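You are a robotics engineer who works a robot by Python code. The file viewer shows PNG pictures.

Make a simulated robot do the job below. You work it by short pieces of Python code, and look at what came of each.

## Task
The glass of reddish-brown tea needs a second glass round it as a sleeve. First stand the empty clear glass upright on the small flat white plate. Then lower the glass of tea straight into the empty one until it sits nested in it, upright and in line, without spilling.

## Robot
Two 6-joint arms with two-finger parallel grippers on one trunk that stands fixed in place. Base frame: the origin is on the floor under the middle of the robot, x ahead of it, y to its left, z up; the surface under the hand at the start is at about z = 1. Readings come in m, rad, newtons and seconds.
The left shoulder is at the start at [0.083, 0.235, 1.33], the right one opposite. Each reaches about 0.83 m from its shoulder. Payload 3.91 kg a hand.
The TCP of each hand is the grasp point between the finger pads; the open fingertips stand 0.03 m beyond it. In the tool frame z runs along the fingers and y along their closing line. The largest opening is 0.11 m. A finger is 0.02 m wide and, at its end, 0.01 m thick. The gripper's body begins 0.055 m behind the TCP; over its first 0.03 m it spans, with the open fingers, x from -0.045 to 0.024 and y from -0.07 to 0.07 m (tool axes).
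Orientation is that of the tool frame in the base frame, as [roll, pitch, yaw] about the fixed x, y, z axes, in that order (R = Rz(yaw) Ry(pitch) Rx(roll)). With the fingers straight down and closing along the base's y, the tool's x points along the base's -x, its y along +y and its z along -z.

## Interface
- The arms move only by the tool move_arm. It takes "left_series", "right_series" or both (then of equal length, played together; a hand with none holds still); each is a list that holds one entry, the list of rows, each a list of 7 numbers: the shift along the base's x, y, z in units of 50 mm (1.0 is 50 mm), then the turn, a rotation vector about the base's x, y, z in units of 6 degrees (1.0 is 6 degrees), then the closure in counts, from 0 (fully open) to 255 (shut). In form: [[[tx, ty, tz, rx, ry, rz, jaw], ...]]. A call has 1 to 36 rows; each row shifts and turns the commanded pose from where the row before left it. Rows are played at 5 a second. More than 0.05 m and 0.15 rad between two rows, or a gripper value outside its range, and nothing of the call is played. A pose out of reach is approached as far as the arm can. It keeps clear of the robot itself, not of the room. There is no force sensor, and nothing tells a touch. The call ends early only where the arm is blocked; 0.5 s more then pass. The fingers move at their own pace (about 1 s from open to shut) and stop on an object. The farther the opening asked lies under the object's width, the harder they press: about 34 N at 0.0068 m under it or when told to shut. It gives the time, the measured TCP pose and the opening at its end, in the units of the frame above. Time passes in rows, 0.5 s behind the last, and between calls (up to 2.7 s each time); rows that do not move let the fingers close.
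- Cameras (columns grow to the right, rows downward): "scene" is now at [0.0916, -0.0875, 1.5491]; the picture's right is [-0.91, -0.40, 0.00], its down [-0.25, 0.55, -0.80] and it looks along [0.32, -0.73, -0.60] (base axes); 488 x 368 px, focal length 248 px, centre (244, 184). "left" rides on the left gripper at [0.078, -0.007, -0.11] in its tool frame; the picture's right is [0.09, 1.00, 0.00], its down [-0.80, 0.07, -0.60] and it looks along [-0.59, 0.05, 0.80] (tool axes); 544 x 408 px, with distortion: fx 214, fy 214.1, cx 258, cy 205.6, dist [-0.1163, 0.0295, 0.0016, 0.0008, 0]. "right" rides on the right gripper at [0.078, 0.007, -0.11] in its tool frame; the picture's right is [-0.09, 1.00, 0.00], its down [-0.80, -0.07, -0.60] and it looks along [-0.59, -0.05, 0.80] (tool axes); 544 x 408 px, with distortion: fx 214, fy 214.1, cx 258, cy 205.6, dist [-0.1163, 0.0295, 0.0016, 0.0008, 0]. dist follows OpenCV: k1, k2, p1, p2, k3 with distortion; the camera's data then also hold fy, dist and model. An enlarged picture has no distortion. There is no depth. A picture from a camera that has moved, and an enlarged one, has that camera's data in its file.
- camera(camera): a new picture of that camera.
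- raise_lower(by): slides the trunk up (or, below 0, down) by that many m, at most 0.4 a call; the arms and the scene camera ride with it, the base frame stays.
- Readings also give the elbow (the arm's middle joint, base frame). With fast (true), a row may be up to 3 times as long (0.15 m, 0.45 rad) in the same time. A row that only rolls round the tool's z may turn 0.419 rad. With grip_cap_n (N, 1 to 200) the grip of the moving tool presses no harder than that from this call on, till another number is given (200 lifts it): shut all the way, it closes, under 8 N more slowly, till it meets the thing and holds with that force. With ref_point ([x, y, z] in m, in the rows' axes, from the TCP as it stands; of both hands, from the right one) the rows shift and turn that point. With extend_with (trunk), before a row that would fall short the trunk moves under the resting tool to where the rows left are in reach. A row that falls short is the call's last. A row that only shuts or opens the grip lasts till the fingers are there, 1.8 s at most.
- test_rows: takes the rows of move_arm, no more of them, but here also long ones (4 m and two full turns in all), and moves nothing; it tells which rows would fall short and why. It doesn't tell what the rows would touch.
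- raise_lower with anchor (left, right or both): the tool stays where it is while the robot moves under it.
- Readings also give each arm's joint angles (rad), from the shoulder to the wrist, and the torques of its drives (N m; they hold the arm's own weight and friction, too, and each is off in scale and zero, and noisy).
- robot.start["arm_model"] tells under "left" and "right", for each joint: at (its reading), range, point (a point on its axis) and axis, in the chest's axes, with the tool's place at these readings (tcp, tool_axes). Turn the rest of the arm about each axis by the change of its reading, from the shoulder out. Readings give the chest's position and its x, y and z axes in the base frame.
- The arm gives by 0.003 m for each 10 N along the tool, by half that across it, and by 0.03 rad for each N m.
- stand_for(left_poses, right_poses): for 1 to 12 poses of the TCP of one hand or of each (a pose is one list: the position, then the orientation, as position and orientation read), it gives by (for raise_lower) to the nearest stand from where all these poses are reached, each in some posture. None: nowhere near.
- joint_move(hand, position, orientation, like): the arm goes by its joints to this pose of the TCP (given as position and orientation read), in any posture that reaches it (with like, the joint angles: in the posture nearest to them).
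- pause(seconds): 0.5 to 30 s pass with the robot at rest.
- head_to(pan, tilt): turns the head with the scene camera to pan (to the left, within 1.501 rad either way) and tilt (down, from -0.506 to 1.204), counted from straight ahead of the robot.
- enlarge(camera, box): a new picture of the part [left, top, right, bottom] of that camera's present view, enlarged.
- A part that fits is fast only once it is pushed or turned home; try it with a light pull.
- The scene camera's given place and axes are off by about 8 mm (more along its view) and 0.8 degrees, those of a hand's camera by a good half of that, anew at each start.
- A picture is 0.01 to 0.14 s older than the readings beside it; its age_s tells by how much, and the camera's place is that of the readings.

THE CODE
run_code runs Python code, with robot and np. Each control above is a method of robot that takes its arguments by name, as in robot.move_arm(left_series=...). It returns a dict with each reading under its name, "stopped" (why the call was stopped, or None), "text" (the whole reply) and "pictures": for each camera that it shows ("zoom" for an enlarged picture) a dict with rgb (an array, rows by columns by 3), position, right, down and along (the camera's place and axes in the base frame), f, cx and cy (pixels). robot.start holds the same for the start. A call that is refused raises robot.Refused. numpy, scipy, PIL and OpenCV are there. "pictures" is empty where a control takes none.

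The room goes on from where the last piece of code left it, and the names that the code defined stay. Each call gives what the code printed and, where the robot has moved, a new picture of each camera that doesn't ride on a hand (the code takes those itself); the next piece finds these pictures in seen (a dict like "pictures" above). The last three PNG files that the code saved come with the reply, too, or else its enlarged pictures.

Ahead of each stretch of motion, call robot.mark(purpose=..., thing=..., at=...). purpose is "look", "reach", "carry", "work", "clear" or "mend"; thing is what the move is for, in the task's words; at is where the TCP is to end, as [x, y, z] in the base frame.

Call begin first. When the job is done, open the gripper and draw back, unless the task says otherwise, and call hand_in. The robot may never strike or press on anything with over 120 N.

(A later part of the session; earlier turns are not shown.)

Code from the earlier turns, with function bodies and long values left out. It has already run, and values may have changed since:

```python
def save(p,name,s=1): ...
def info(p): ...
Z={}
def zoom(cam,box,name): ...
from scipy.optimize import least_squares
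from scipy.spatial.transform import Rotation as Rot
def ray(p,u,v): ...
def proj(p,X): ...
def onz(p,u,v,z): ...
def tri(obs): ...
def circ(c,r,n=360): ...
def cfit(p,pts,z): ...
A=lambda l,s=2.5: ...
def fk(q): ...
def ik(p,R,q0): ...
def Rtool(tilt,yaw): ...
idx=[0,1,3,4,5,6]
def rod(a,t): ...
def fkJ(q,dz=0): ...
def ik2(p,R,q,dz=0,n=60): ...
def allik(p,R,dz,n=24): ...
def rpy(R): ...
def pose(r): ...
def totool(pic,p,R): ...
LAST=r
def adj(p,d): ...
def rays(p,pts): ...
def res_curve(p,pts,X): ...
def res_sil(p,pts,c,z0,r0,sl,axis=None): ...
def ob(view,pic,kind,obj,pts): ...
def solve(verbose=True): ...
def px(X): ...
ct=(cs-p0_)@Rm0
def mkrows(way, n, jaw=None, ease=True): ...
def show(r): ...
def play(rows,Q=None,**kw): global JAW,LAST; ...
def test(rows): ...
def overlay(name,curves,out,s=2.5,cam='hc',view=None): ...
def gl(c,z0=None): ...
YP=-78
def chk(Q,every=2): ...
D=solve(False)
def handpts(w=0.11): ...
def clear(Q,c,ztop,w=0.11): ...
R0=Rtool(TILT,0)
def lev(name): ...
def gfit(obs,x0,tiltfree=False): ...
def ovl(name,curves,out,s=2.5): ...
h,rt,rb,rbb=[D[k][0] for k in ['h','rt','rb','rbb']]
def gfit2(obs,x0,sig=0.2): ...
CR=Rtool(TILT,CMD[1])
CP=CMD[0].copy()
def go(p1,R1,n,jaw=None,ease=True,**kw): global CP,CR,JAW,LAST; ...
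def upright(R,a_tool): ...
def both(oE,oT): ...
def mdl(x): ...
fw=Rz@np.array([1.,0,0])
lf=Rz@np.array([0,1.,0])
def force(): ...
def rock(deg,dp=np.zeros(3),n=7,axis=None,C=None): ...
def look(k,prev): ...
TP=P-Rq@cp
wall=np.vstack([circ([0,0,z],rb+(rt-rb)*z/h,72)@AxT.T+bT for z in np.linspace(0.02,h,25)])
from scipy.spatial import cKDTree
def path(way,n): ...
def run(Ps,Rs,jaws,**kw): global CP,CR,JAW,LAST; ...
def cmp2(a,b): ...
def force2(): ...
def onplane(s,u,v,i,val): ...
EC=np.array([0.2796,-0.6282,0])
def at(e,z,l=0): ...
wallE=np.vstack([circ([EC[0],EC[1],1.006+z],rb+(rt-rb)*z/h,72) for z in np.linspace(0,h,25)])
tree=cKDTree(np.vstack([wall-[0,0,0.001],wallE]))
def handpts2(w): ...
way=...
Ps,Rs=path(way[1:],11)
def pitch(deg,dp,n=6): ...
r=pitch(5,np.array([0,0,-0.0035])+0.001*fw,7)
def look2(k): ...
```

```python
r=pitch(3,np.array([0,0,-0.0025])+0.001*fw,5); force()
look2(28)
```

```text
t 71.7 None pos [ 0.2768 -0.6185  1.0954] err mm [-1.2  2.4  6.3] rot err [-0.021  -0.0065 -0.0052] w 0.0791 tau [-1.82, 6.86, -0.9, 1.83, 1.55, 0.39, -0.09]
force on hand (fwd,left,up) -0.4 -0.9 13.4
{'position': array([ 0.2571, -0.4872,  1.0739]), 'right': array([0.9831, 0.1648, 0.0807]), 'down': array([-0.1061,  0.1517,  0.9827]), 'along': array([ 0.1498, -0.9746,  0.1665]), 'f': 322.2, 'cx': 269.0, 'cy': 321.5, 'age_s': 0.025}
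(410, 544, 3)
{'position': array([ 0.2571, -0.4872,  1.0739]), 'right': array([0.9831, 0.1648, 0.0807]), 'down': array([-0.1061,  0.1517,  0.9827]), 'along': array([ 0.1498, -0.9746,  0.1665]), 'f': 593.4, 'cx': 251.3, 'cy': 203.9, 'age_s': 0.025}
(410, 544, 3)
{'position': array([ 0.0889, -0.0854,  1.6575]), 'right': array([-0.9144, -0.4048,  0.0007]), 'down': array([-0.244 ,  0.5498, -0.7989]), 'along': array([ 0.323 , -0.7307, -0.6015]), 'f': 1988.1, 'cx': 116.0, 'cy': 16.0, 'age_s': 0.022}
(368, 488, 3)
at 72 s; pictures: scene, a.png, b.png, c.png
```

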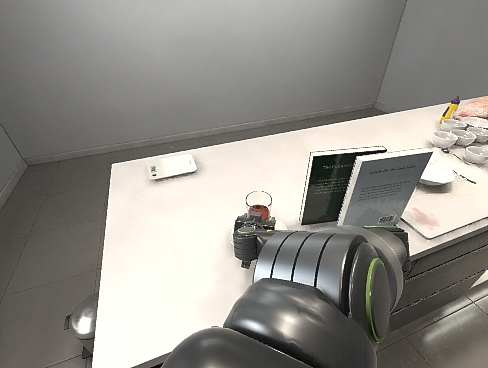

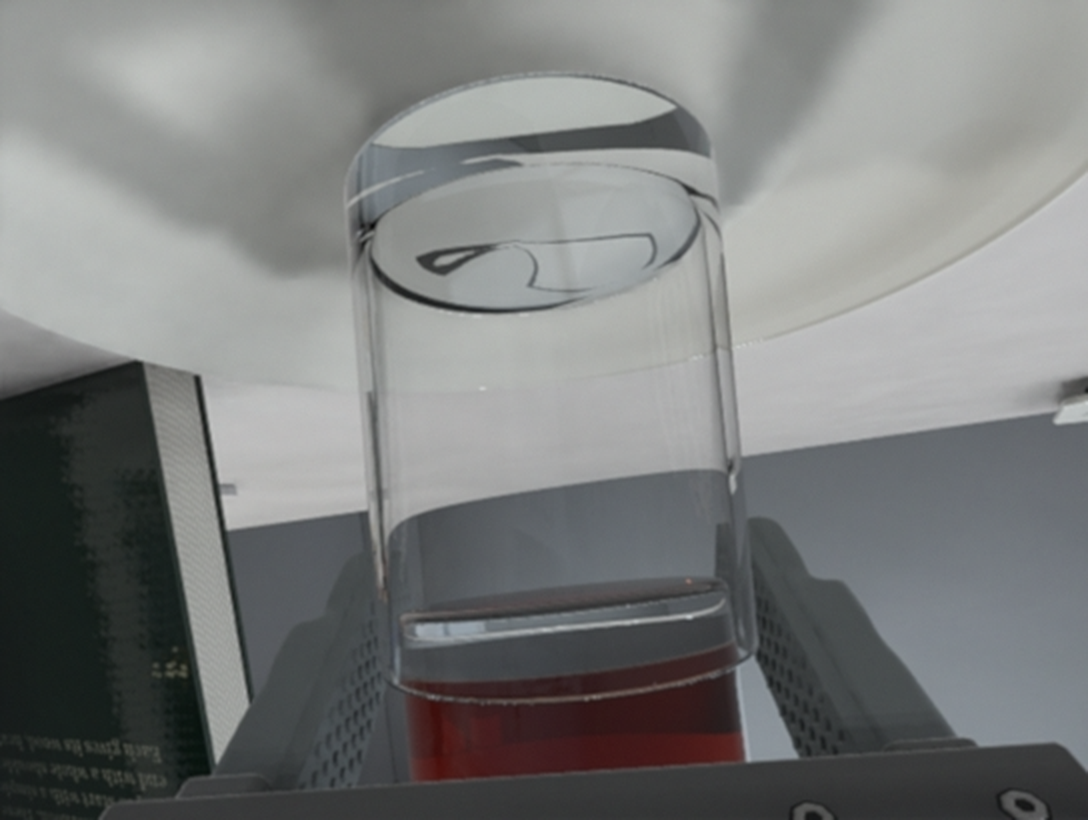

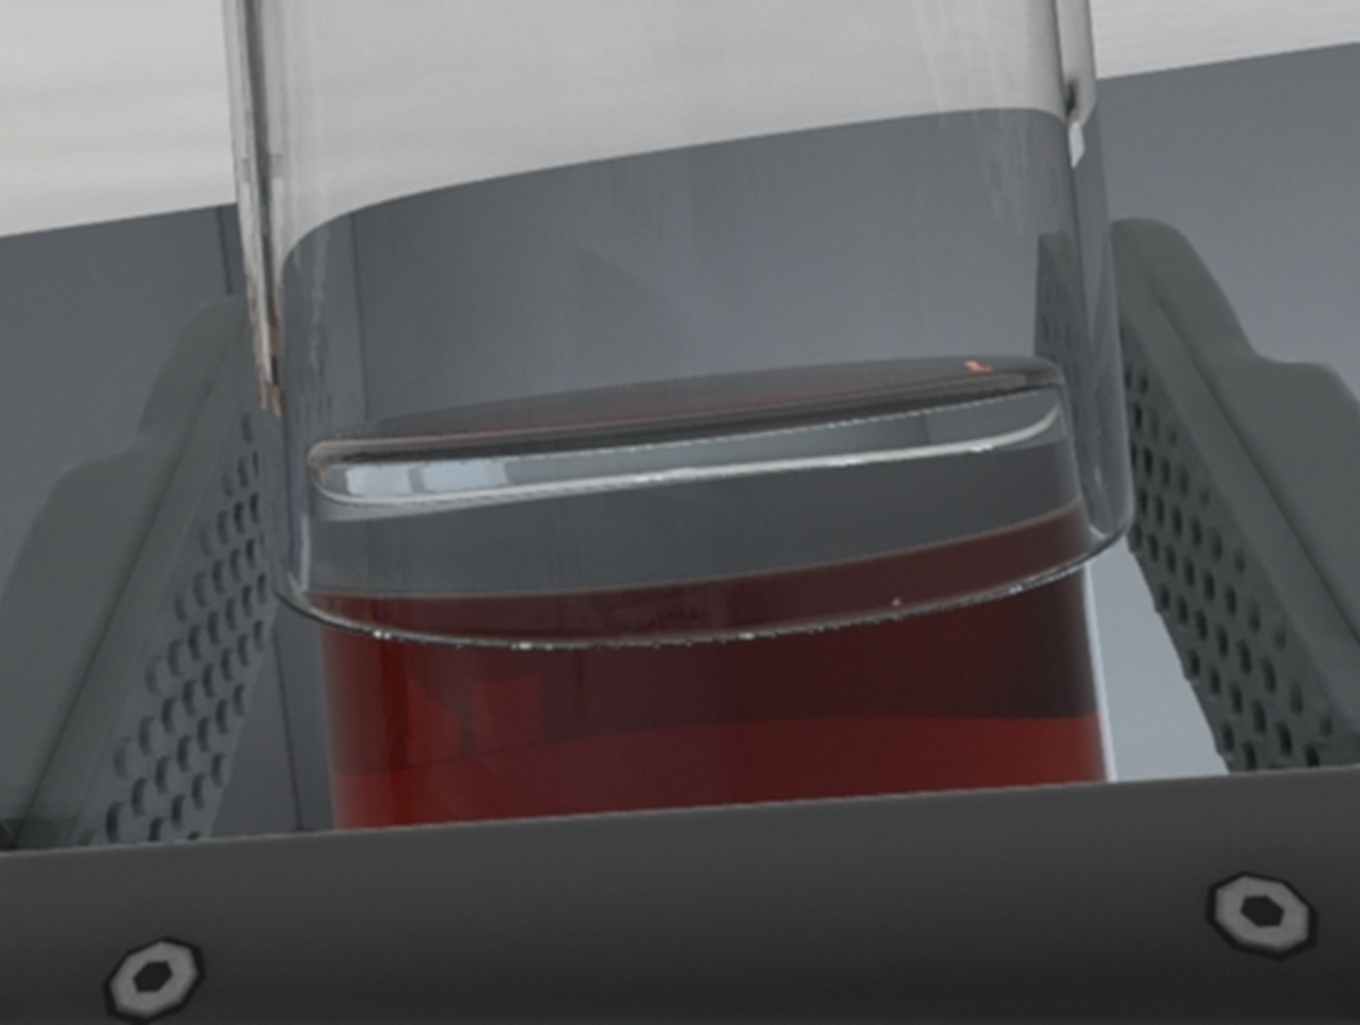

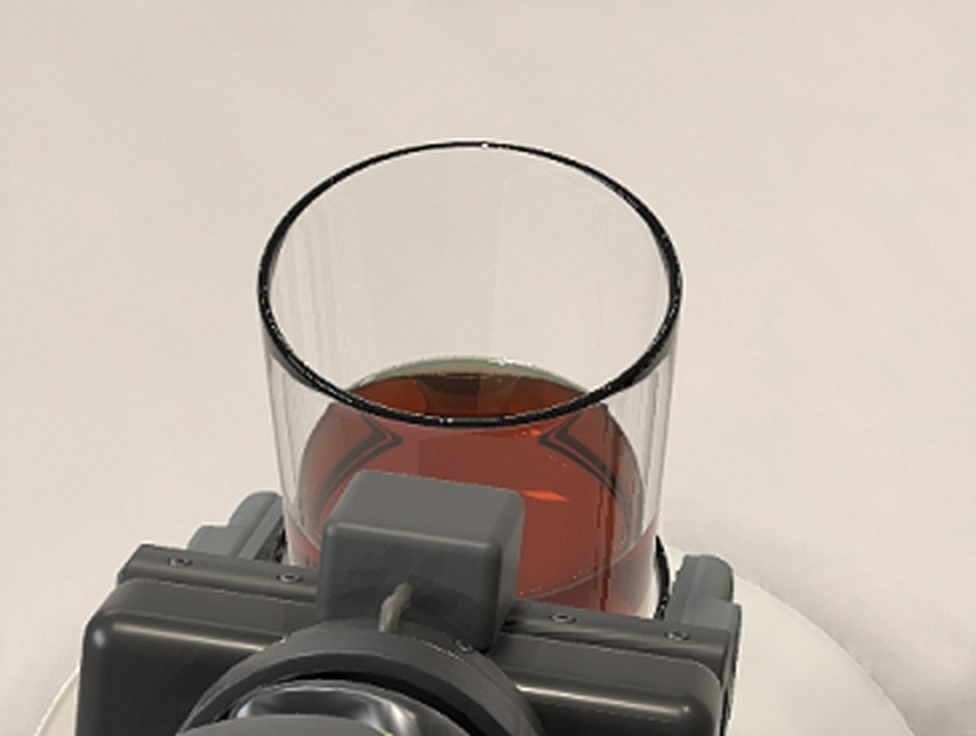

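```python
r=pitch(3.5,np.array([0,0,0.001])-0.0005*fw,6); force()
look2(29)
```

```text
t 73.0 None pos [ 0.277  -0.6189  1.0935] err mm [-1.   1.8  2.9] rot err [-0.0207 -0.0083 -0.0017] w 0.0791 tau [-1.88, 7.37, -0.79, 2.05, 1.29, 0.3, -0.08]
force on hand (fwd,left,up) -0.3 -0.4 12.0
{'position': array([ 0.2565, -0.4865,  1.0825]), 'right': array([0.9837, 0.1613, 0.0792]), 'down': array([-0.0948,  0.0914,  0.9913]), 'along': array([ 0.1527, -0.9827,  0.1052]), 'f': 322.2, 'cx': 269.0, 'cy': 321.5, 'age_s': 0.028}
(410, 544, 3)
{'position': array([ 0.2565, -0.4865,  1.0825]), 'right': array([0.9837, 0.1613, 0.0792]), 'down': array([-0.0948,  0.0914,  0.9913]), 'along': array([ 0.1527, -0.9827,  0.1052]), 'f': 593.4, 'cx': 251.3, 'cy': 203.9, 'age_s': 0.028}
(410, 544, 3)
{'position': array([ 0.0897, -0.0861,  1.6574]), 'right': array([-0.9144, -0.4049,  0.0009]), 'down': array([-0.2444,  0.5501, -0.7985]), 'along': array([ 0.3229, -0.7304, -0.6019]), 'f': 1988.1, 'cx': 116.0, 'cy': 16.0, 'age_s': 0.025}
(368, 488, 3)
at 73 s; pictures: scene, a.png, b.png, c.png
```

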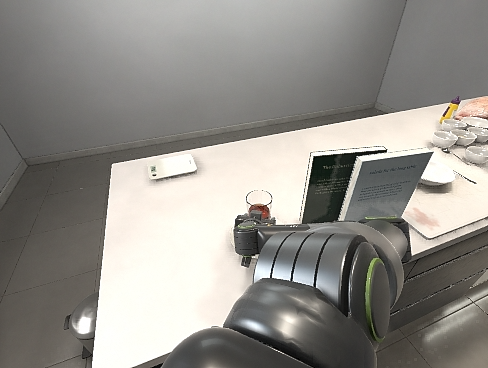

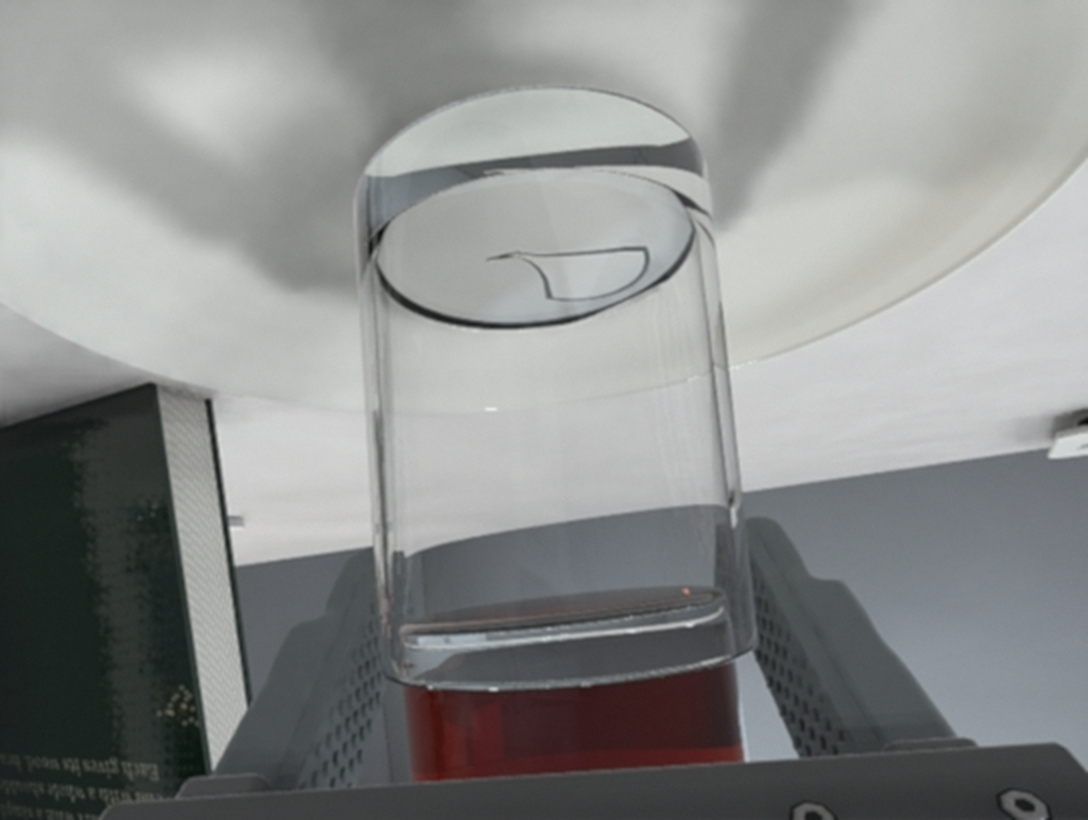

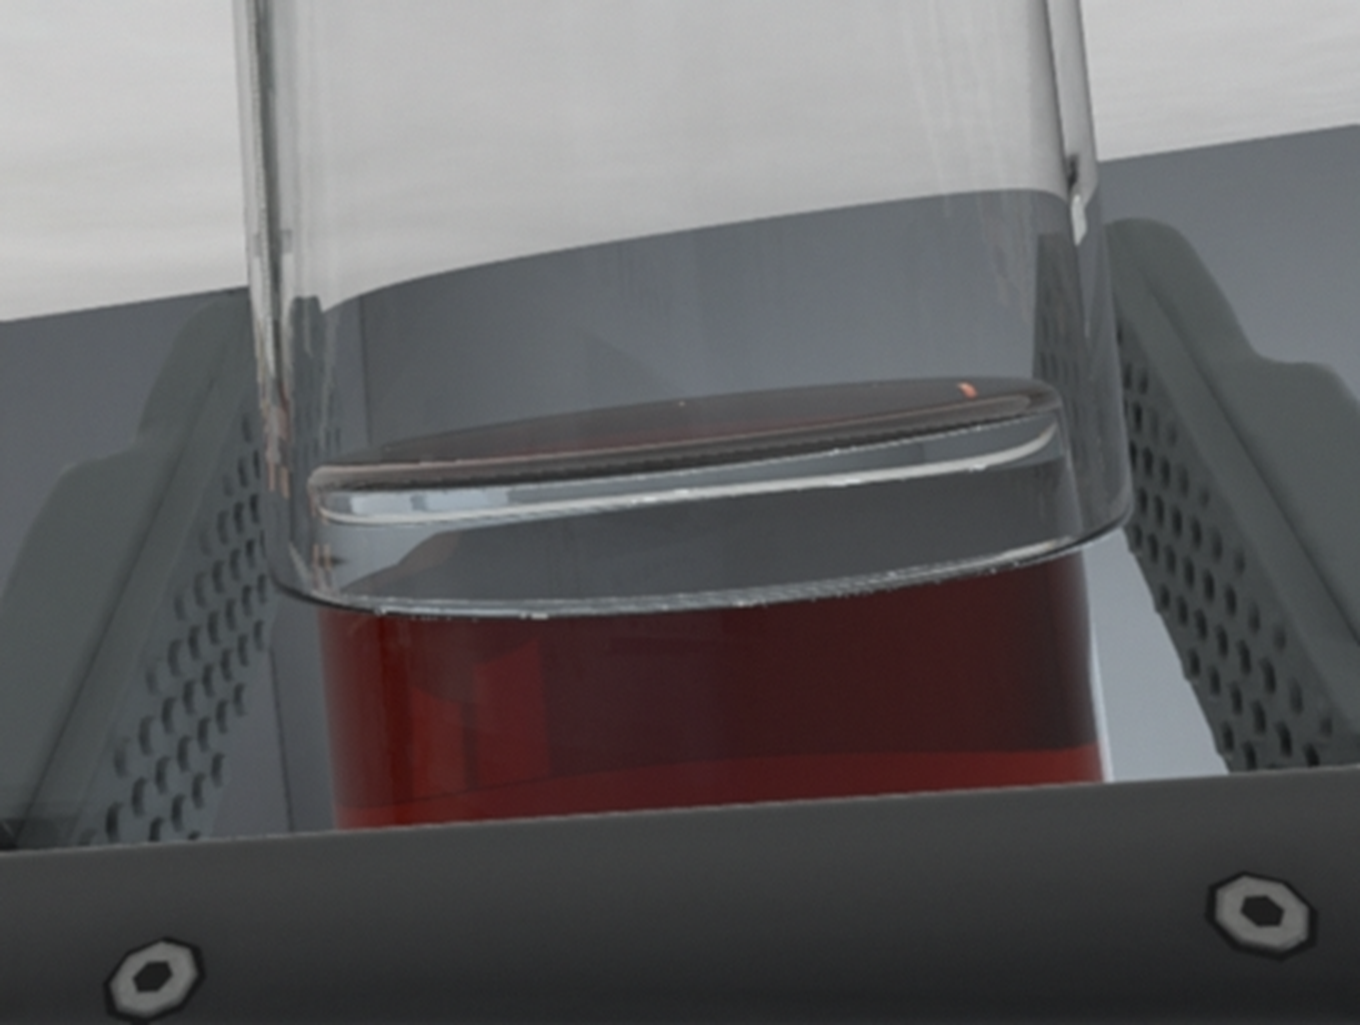

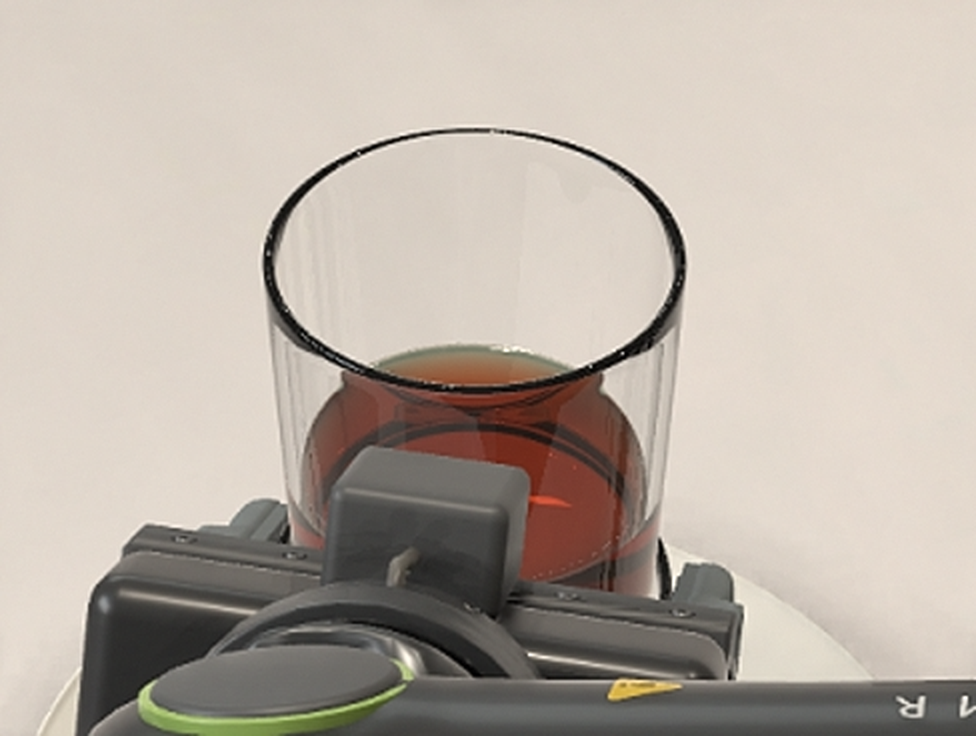

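```python
zoom('right',[185,195,275,262],'r29_L'); zoom('right',[260,185,350,252],'r29_R')
oE=[('r29_all','sil',A([(353,230),(364,370),(375,545),(709,180),(728,350),(743,490)],2)),
    ('r29_top','sil',A([(233,10),(248,285),(1081,10),(1099,165),(1130,490)])),
    ('r29_all','base',A([(380,146),(430,113),(500,91),(560,85),(620,94),(670,119)],2)),
    ('r29_top','rim',A([(280,588),(320,606),(400,617),(520,620),(750,606),(950,576),(1080,547),(1120,526)]))]
xE=gfit2(oE,[0.02,0,-0.08])
p,R=pose(LAST); L2W=R@R0.T
print('E base',p+L2W@xE[:3],'axis',L2W@Rot.from_rotvec([xE[3],xE[4],0]).as_matrix()[:,2])
save(Z['r29_L'],'a.png',2); save(Z['r29_R'],'b.png',2)
```

```text
{'position': array([ 0.2565, -0.4865,  1.0825]), 'right': array([0.9837, 0.1613, 0.0792]), 'down': array([-0.0948,  0.0914,  0.9913]), 'along': array([ 0.1527, -0.9827,  0.1052]), 'f': 1269.8, 'cx': 442.5, 'cy': 66.1, 'age_s': 0.028}
(410, 544, 3)
{'position': array([ 0.2565, -0.4865,  1.0825]), 'right': array([0.9837, 0.1613, 0.0792]), 'down': array([-0.0948,  0.0914,  0.9913]), 'along': array([ 0.1527, -0.9827,  0.1052]), 'f': 1260.7, 'cx': -11.9, 'cy': 127.3, 'age_s': 0.028}
(410, 544, 3)
base [ 28.9   0.2 -81. ] top [-4.8 -0.3  4.1] tilt deg [  0.29 -21.58] sd [0.19 0.15 0.08] [0.13 0.15] rms 5.43
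E base [ 0.2804 -0.6325  1.0086] axis [-0.0491  0.1906  0.9804]
at 73 s; pictures: r29_R.png, a.png, b.png
```

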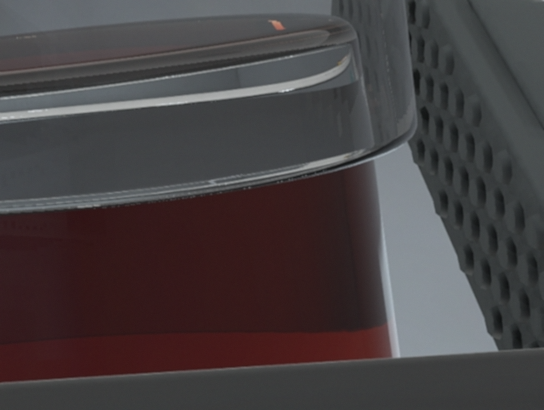

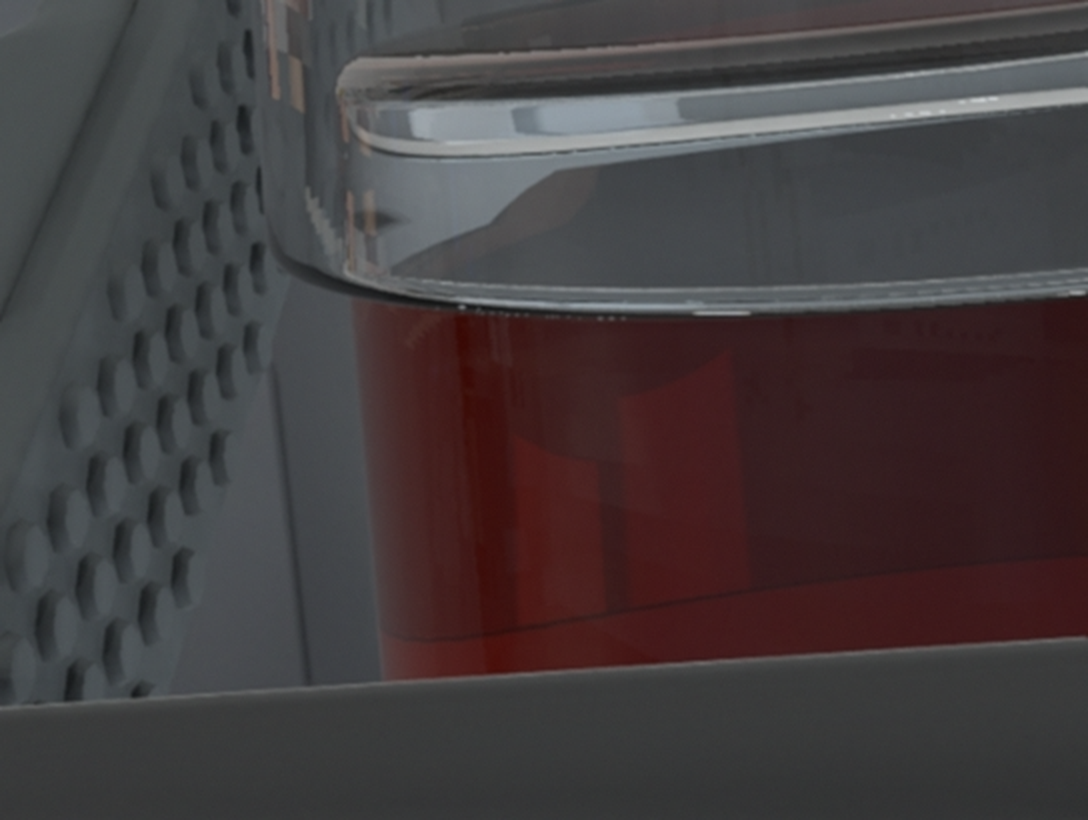

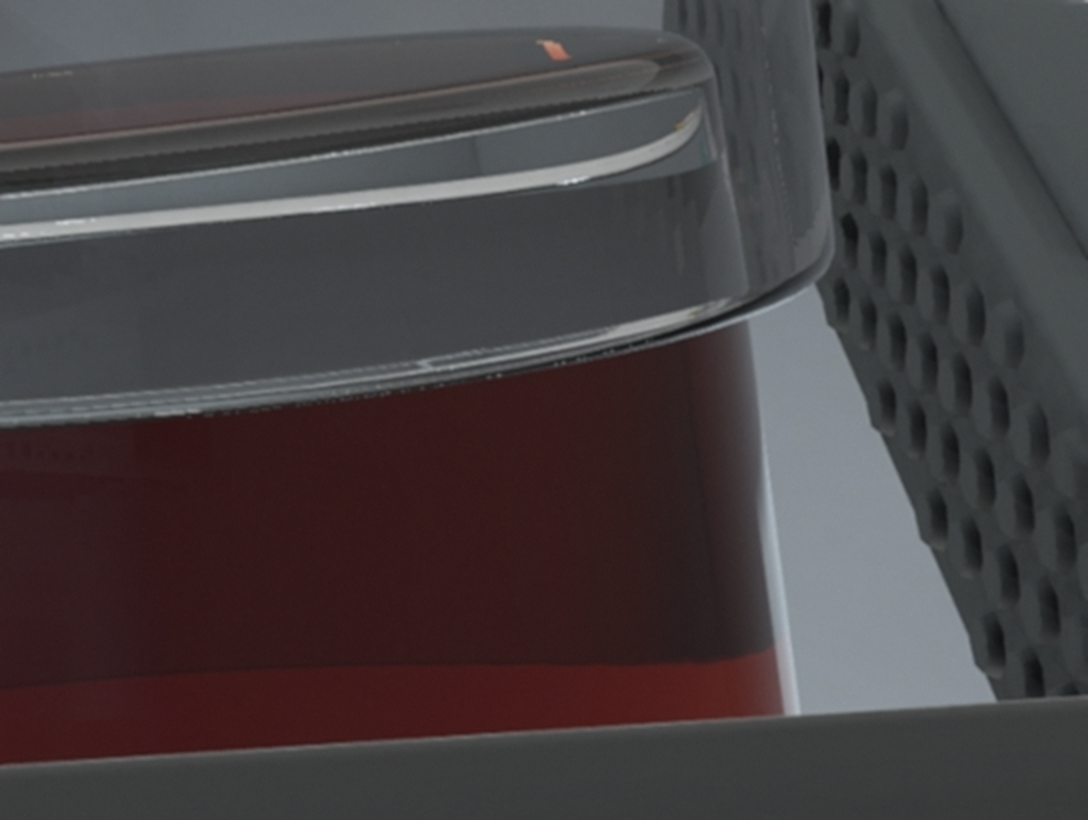

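```python
def gfit3(obs,x0,sig=0.3):
    def f(x):
        Ax=Rot.from_rotvec([x[3],x[4],0]).as_matrix(); out=[]
        for nm,kind,pts in obs:
            p=lev(nm)
            arc=lambda z,r,a0,a1: (np.c_[r*np.cos(np.radians(np.linspace(a0,a1,120))),r*np.sin(np.radians(np.linspace(a0,a1,120))),np.full(120,z)])@Ax.T+x[:3]
            if kind=='sil': out.append(res_sil(p,pts,x[:2],x[2],rb,(rt-rb)/h,Ax))
            elif kind=='base': out.append(res_curve(p,pts,arc(0,rbb,85,275)))
            elif kind=='farbase': out.append(res_curve(p,pts,arc(0,rbb,-110,110))/2)
            elif kind=='rim': out.append(res_curve(p,pts,arc(h,rt,85,275)))
            elif kind=='rimall': out.append(res_curve(p,pts,arc(h,rt,0,360)))
            elif kind=='farrim': out.append(res_curve(p,pts,arc(h,rt-0.0012,-110,110))/2)
        out.append((x[3:5]-x0[3:5])/sig); return np.concatenate(out)
    x0=np.array(x0,float)
    s=least_squares(f,x0,x_scale=[.001]*3+[.01]*2); sd=np.sqrt(np.diag(np.linalg.inv(s.jac.T@s.jac)))
    print('base',(s.x[:3]*1000).round(1),'tilt deg',np.degrees(s.x[3:]).round(2),'sd',(sd[:3]*1000).round(2),np.degrees(sd[3:]).round(2),'rms',s.fun.std().round(2)); return s.x
def rel(xE,xT):
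    p,R=pose(LAST); L2W=R@R0.T; o={}
    for nm,x in (('E',xE),('T',xT)):
        Ax=Rot.from_rotvec([x[3],x[4],0]).as_matrix(); o[nm]=(x[:3],Ax); print(nm,'base',p+L2W@x[:3],'top',p+L2W@(x[:3]+Ax@[0,0,h]),'axis',L2W@Ax[:,2])
    b=o['E'][1].T@(o['T'][0]-o['E'][0]); a=o['E'][1].T@o['T'][1][:,2]
    print('tea in sleeve: offset mm',(b[:2]*1000).round(1),'depth',round((h-b[2])*1000,1),'lean deg (fwd,left)',np.degrees(a[:2]).round(1))
xE=gfit3(oE,[0.024,0,-0.085,0,-0.18])
oT=[('r29_top','sil',A([(319,620),(326,720),(335,820),(1084,560),(1099,680),(1112,775)])),
    ('r29_L','sil',A([(352,310),(368,500),(384,670)],2)),('r29_R','sil',A([(750,325),(774,520),(801,705)],2)),
    ('r29_top','farbase',A([(420,437),(520,415),(680,393),(850,379),(960,376)]))]
xT=gfit3(oT,[0.011,0,-0.006,0,-0.19],0.03); rel(xE,xT)
ovl('r29_top',[(X,(0,255,0)) for X in mdl(xE)]+[(X,(255,255,0)) for X in mdl(xT)],'o1.png')
# scene camera: tea rim
ps_=adj(Z['s29'],D['sc']); pts=A([(263,263),(280,208),(335,159),(400,134),(470,127),(550,137),(620,169),(670,215),(687,265),(668,320),(610,368),(540,391),(470,396),(400,386),(330,356),(280,312)],2)
for z in (1.175,1.178,1.181): print(z,cfit(ps_,pts,z))
```

```text
base [ 24.9  -0.1 -85.8] tilt deg [-0.46 -9.45] sd [0.2  0.19 0.13] [0.19 0.3 ] rms 0.7
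base [11.1 -0.2 -6.5] tilt deg [-1.71 -9.32] sd [0.57 0.13 0.37] [0.27 0.89] rms 0.5
E base [ 0.2792 -0.6279  1.0046] top [ 0.2798 -0.629   1.0962] axis [ 0.007  -0.0126  0.9999]
T base [ 0.2788 -0.6285  1.0851] top [ 0.2815 -0.6295  1.1767] axis [ 0.0287 -0.0103  0.9995]
tea in sleeve: offset mm [-0.5 -0.8] depth 11.1 lean deg (fwd,left) [0.1 1.2]
1.175 (array([ 0.2835, -0.6312,  0.0396]), np.float64(0.0004))
1.178 (array([ 0.2822, -0.6279,  0.0393]), np.float64(0.0004))
1.181 (array([ 0.281 , -0.6245,  0.0391]), np.float64(0.0004))
at 73 s; pictures: o1.png
```

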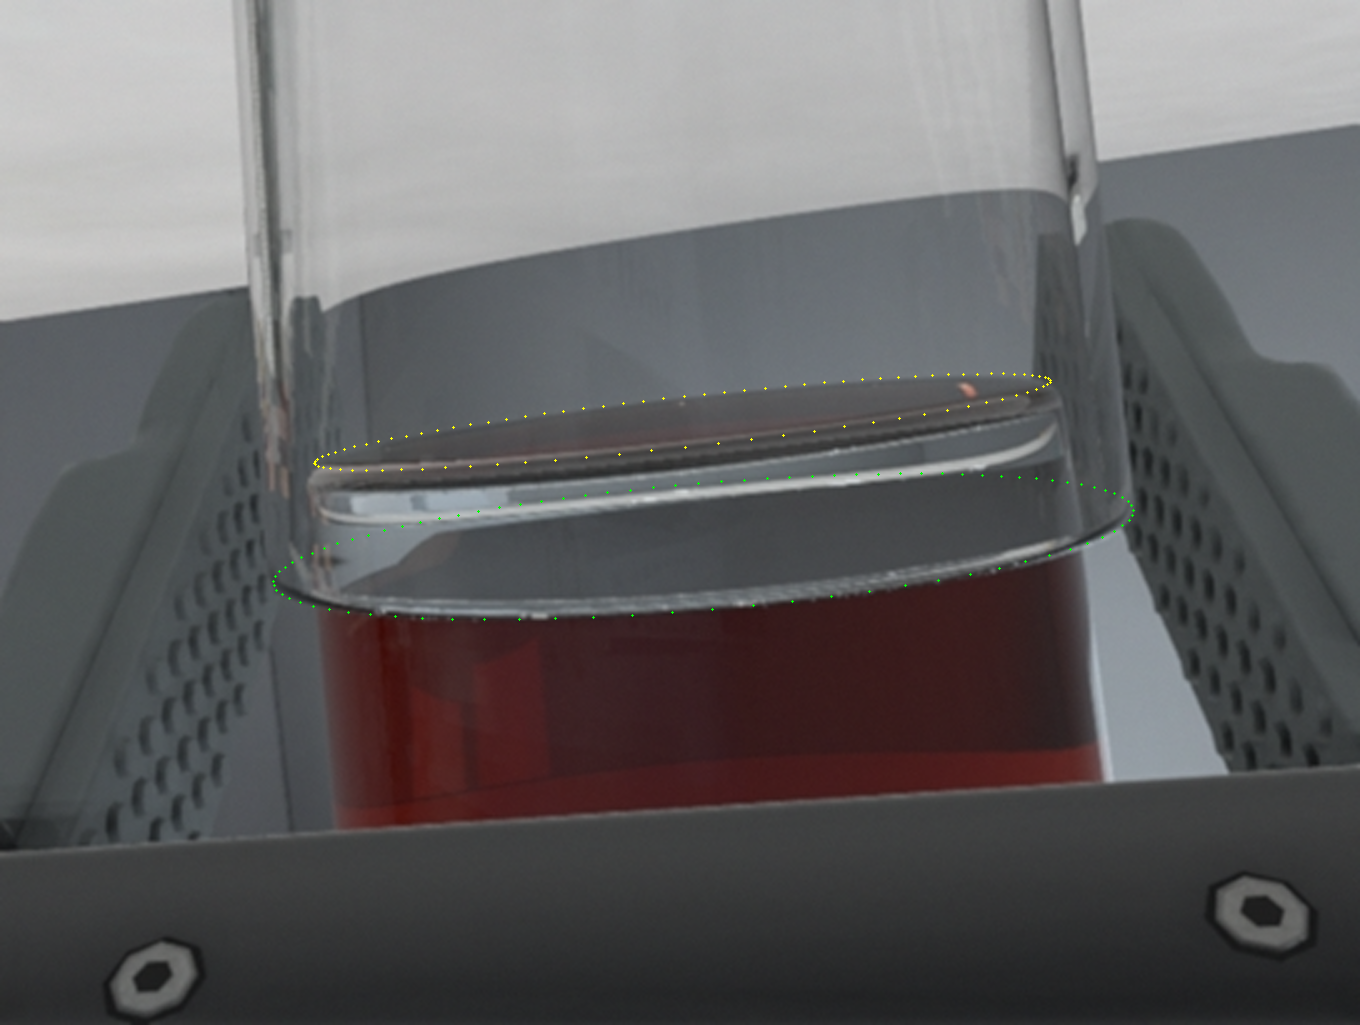

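```python
r=pitch(-4,np.array([0,0,0.003])-0.0015*fw,6); force()
r=go(CP,CR,1,jaw=0)
look2(30)
```

```text
t 74.4 None pos [ 0.277  -0.6188  1.093 ] err mm [-0.6  0.1 -0.1] rot err [ 0.0002 -0.0017 -0.002 ] w 0.0791 tau [-1.04, 8.78, -0.83, 3.32, -0.41, -0.38, 0.01]
force on hand (fwd,left,up) 1.1 1.8 1.9
t 75.2 None pos [ 0.2776 -0.6189  1.0939] err mm [-0.  -0.   0.8] rot err [-0.0013  0.0005 -0.0016] w 0.1099 tau [-0.27, 11.0, -0.92, 3.22, -0.92, -0.21, 0.08]
{'position': array([ 0.2568, -0.486 ,  1.0741]), 'right': array([0.9831, 0.1661, 0.0764]), 'down': array([-0.1004,  0.1409,  0.9849]), 'along': array([ 0.1529, -0.976 ,  0.1551]), 'f': 322.2, 'cx': 269.0, 'cy': 321.5, 'age_s': 0.016}
(410, 544, 3)
{'position': array([ 0.2568, -0.486 ,  1.0741]), 'right': array([0.9831, 0.1661, 0.0764]), 'down': array([-0.1004,  0.1409,  0.9849]), 'along': array([ 0.1529, -0.976 ,  0.1551]), 'f': 593.4, 'cx': 251.3, 'cy': 203.9, 'age_s': 0.016}
(410, 544, 3)
{'position': array([ 0.0912, -0.0879,  1.6571]), 'right': array([-0.9144, -0.4049,  0.0013]), 'down': array([-0.2452,  0.551 , -0.7977]), 'along': array([ 0.3223, -0.7297, -0.6031]), 'f': 1988.1, 'cx': 116.0, 'cy': 16.0, 'age_s': 0.014}
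(368, 488, 3)
at 75 s; pictures: scene, a.png, b.png, c.png
```

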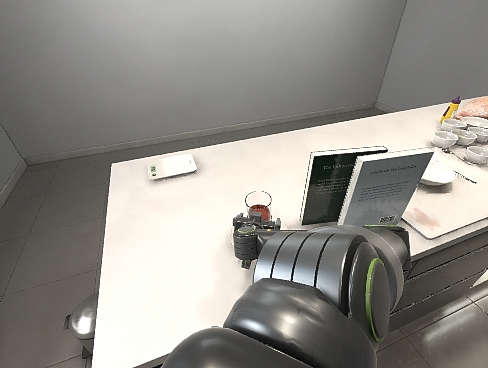

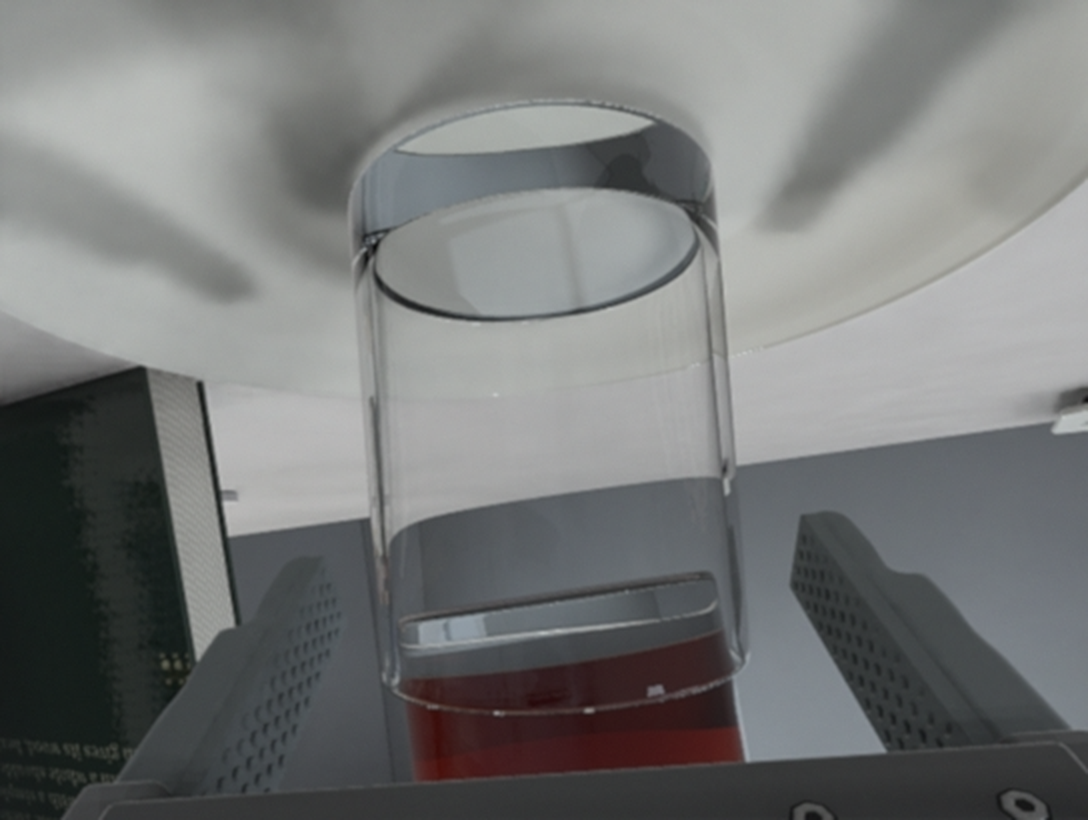

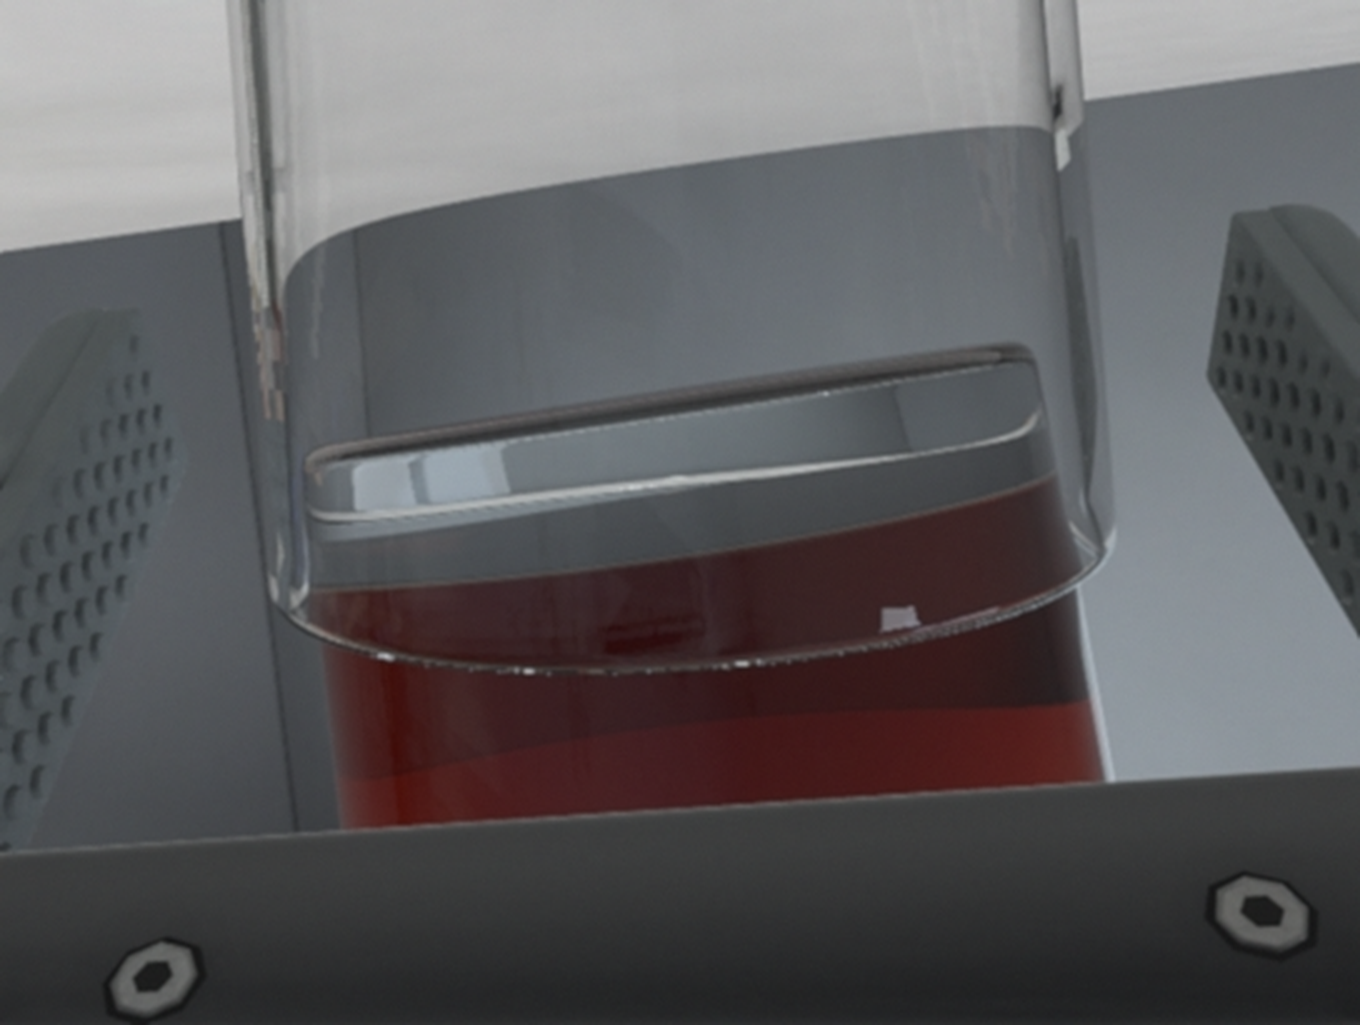

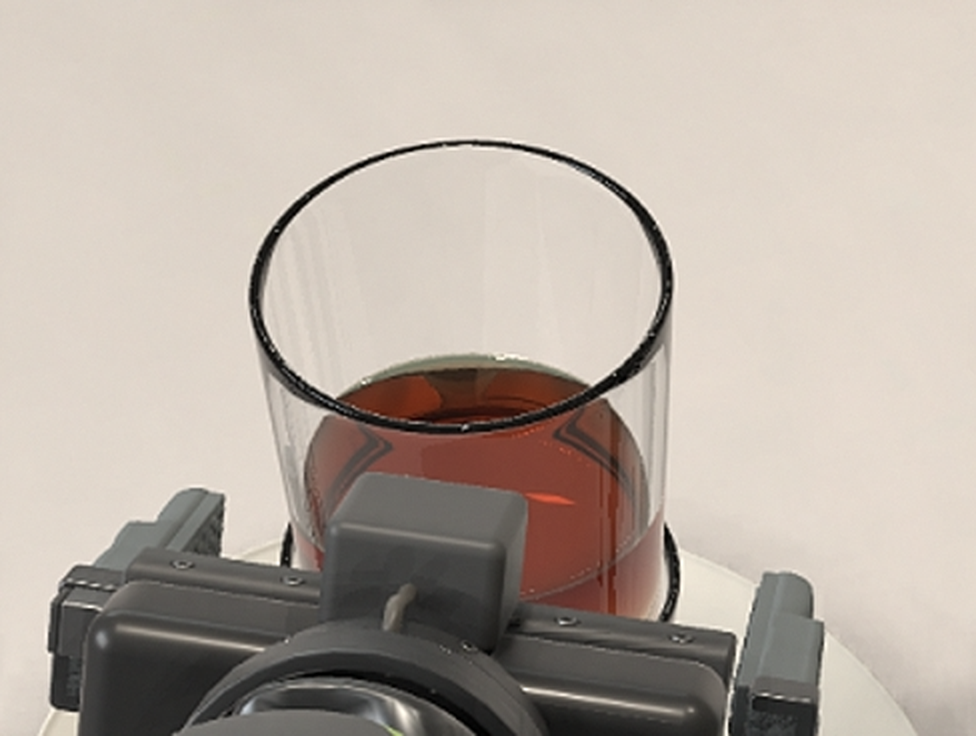

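```python
oE=[('r30_all','sil',A([(349,225),(361,370),(375,545),(714,185),(725,340),(734,465)],2)),
    ('r30_top','sil',A([(226,10),(241,215),(1077,10),(1085,100),(1115,520)])),
    ('r30_all','base',A([(380,148),(430,121),(500,104),(560,99),(620,105),(670,124)],2)),
    ('r30_top','rim',A([(282,618),(320,643),(400,663),(520,675),(750,668),(950,632),(1070,591),(1108,556)]))]
xE=gfit3(oE,[0.02,0,-0.085,0,-0.1])
oT=[('r30_top','sil',A([(324,655),(333,735),(345,820),(1079,600),(1097,690),(1113,775)])),
    ('r30_top','base',A([(420,424),(520,408),(680,385),(850,361),(960,348)]))]
xT=gfit3(oT,[0.013,0,-0.011,-0.05,-0.19],0.02); rel(xE,xT)
ps_=adj(Z['s30'],D['sc']); pts=A([(249,292),(262,240),(320,178),(390,148),(465,139),(545,150),(610,182),(657,228),(675,285),(655,348),(600,400),(530,427),(465,433),(390,422),(320,393),(268,345)],2)
for z in (1.172,1.175,1.178): print(z,cfit(ps_,pts,z))
ovl('r30_top',[(X,(0,255,0)) for X in mdl(xE)]+[(X,(255,255,0)) for X in mdl(xT)],'o1.png')
```

```text
base [ 19.9   0.  -84.6] tilt deg [ 0.2  -4.79] sd [0.28 0.21 0.11] [0.21 0.35] rms 0.65
base [15.8 -1.3 -8.4] tilt deg [ -3.48 -11.83] sd [0.51 0.19 0.56] [0.3  0.88] rms 0.54
E base [ 0.2794 -0.6275  1.0075] top [ 0.28   -0.6317  1.099 ] axis [ 0.0069 -0.0457  0.9989]
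T base [ 0.2793 -0.6335  1.0836] top [ 0.2833 -0.6254  1.1747] axis [0.0439 0.0876 0.9952]
tea in sleeve: offset mm [ 2.3 -1.1] depth 15.3 lean deg (fwd,left) [-7.   3.6]
1.172 (array([ 0.2847, -0.6273,  0.0412]), np.float64(0.0017))
1.175 (array([ 0.2835, -0.624 ,  0.041 ]), np.float64(0.0017))
1.178 (array([ 0.2823, -0.6207,  0.0407]), np.float64(0.0017))
at 75 s; pictures: o1.png
```

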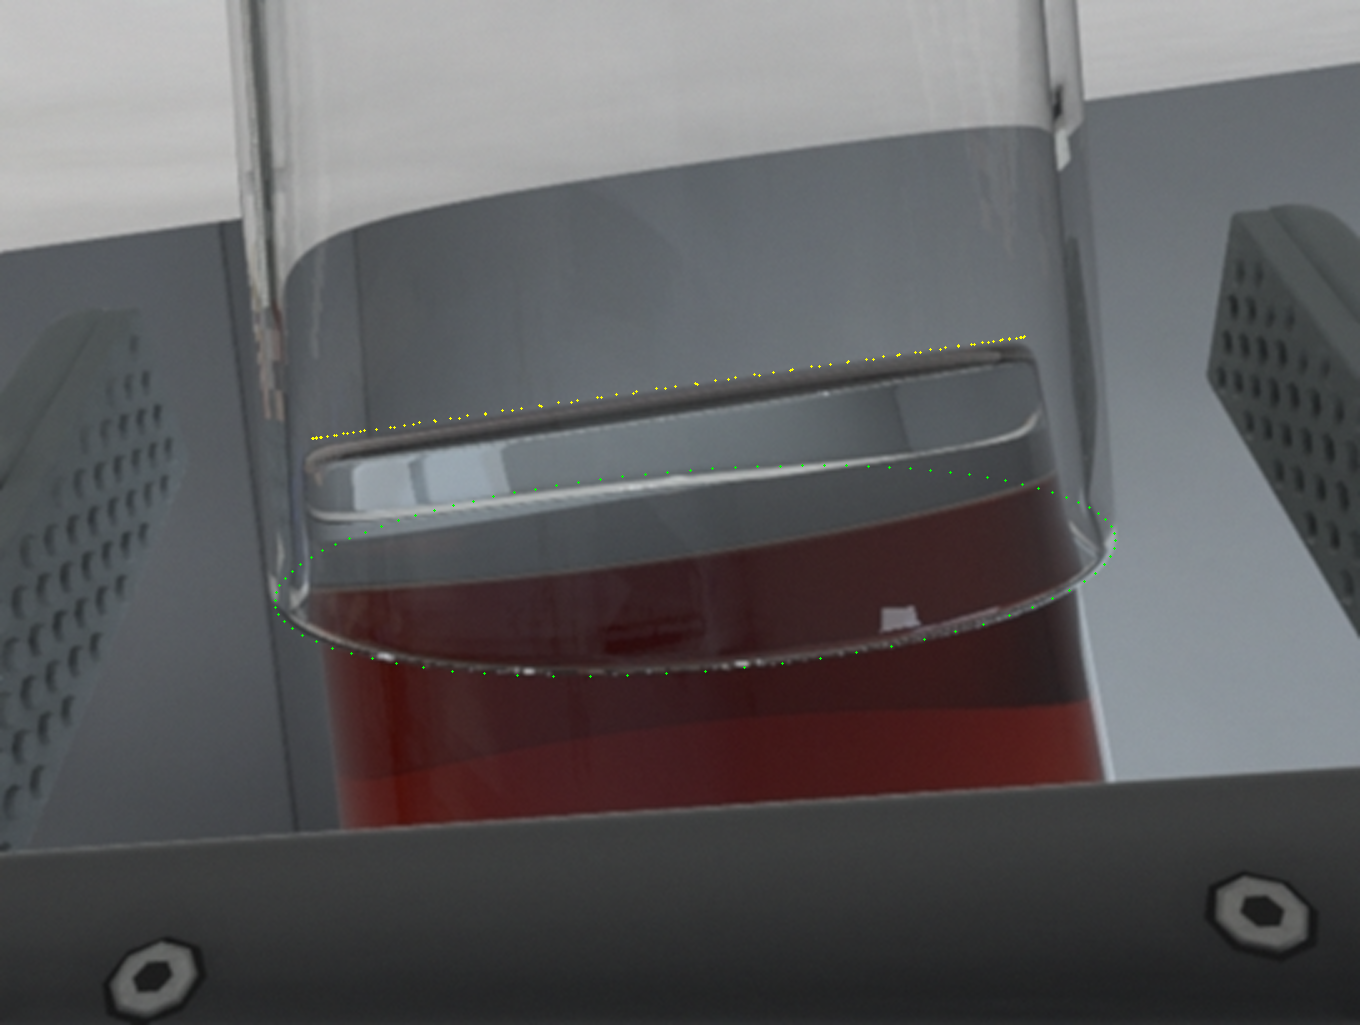

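```python
def at2(yaw,e,z,c=None):
    c=EC if c is None else c
    return np.array([c[0]+e*np.cos(np.radians(yaw)),c[1]+e*np.sin(np.radians(yaw)),z])
EC=np.array([0.2794,-0.6276,0])
tg=at2(-71,-0.011,1.094)
robot.mark(purpose='look',thing='empty clear glass',at=tg.tolist())
r=go(tg,Rtool(70,-71),9)
look2(31)
```

```text
t 77.2 None pos [ 0.2752 -0.6181  1.093 ] err mm [-0.6 -0.9 -1. ] rot err [ 0.005   0.003  -0.0028] w 0.1099 tau [-0.82, 9.3, -0.83, 3.63, -1.0, -0.14, 0.05]
{'position': array([ 0.2403, -0.4936,  1.0575]), 'right': array([0.9519, 0.2957, 0.0806]), 'down': array([-0.1567,  0.2434,  0.9572]), 'along': array([ 0.2635, -0.9238,  0.2779]), 'f': 322.2, 'cx': 269.0, 'cy': 321.5, 'age_s': 0.021}
(410, 544, 3)
{'position': array([ 0.2403, -0.4936,  1.0575]), 'right': array([0.9519, 0.2957, 0.0806]), 'down': array([-0.1567,  0.2434,  0.9572]), 'along': array([ 0.2635, -0.9238,  0.2779]), 'f': 593.4, 'cx': 251.3, 'cy': 203.9, 'age_s': 0.021}
(410, 544, 3)
{'position': array([ 0.0906, -0.0883,  1.6572]), 'right': array([-0.9144, -0.4048,  0.0008]), 'down': array([-0.2448,  0.5512, -0.7977]), 'along': array([ 0.3224, -0.7296, -0.6031]), 'f': 1988.1, 'cx': 116.0, 'cy': 16.0, 'age_s': 0.019}
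(368, 488, 3)
at 77 s; pictures: scene, a.png, b.png, c.png
```

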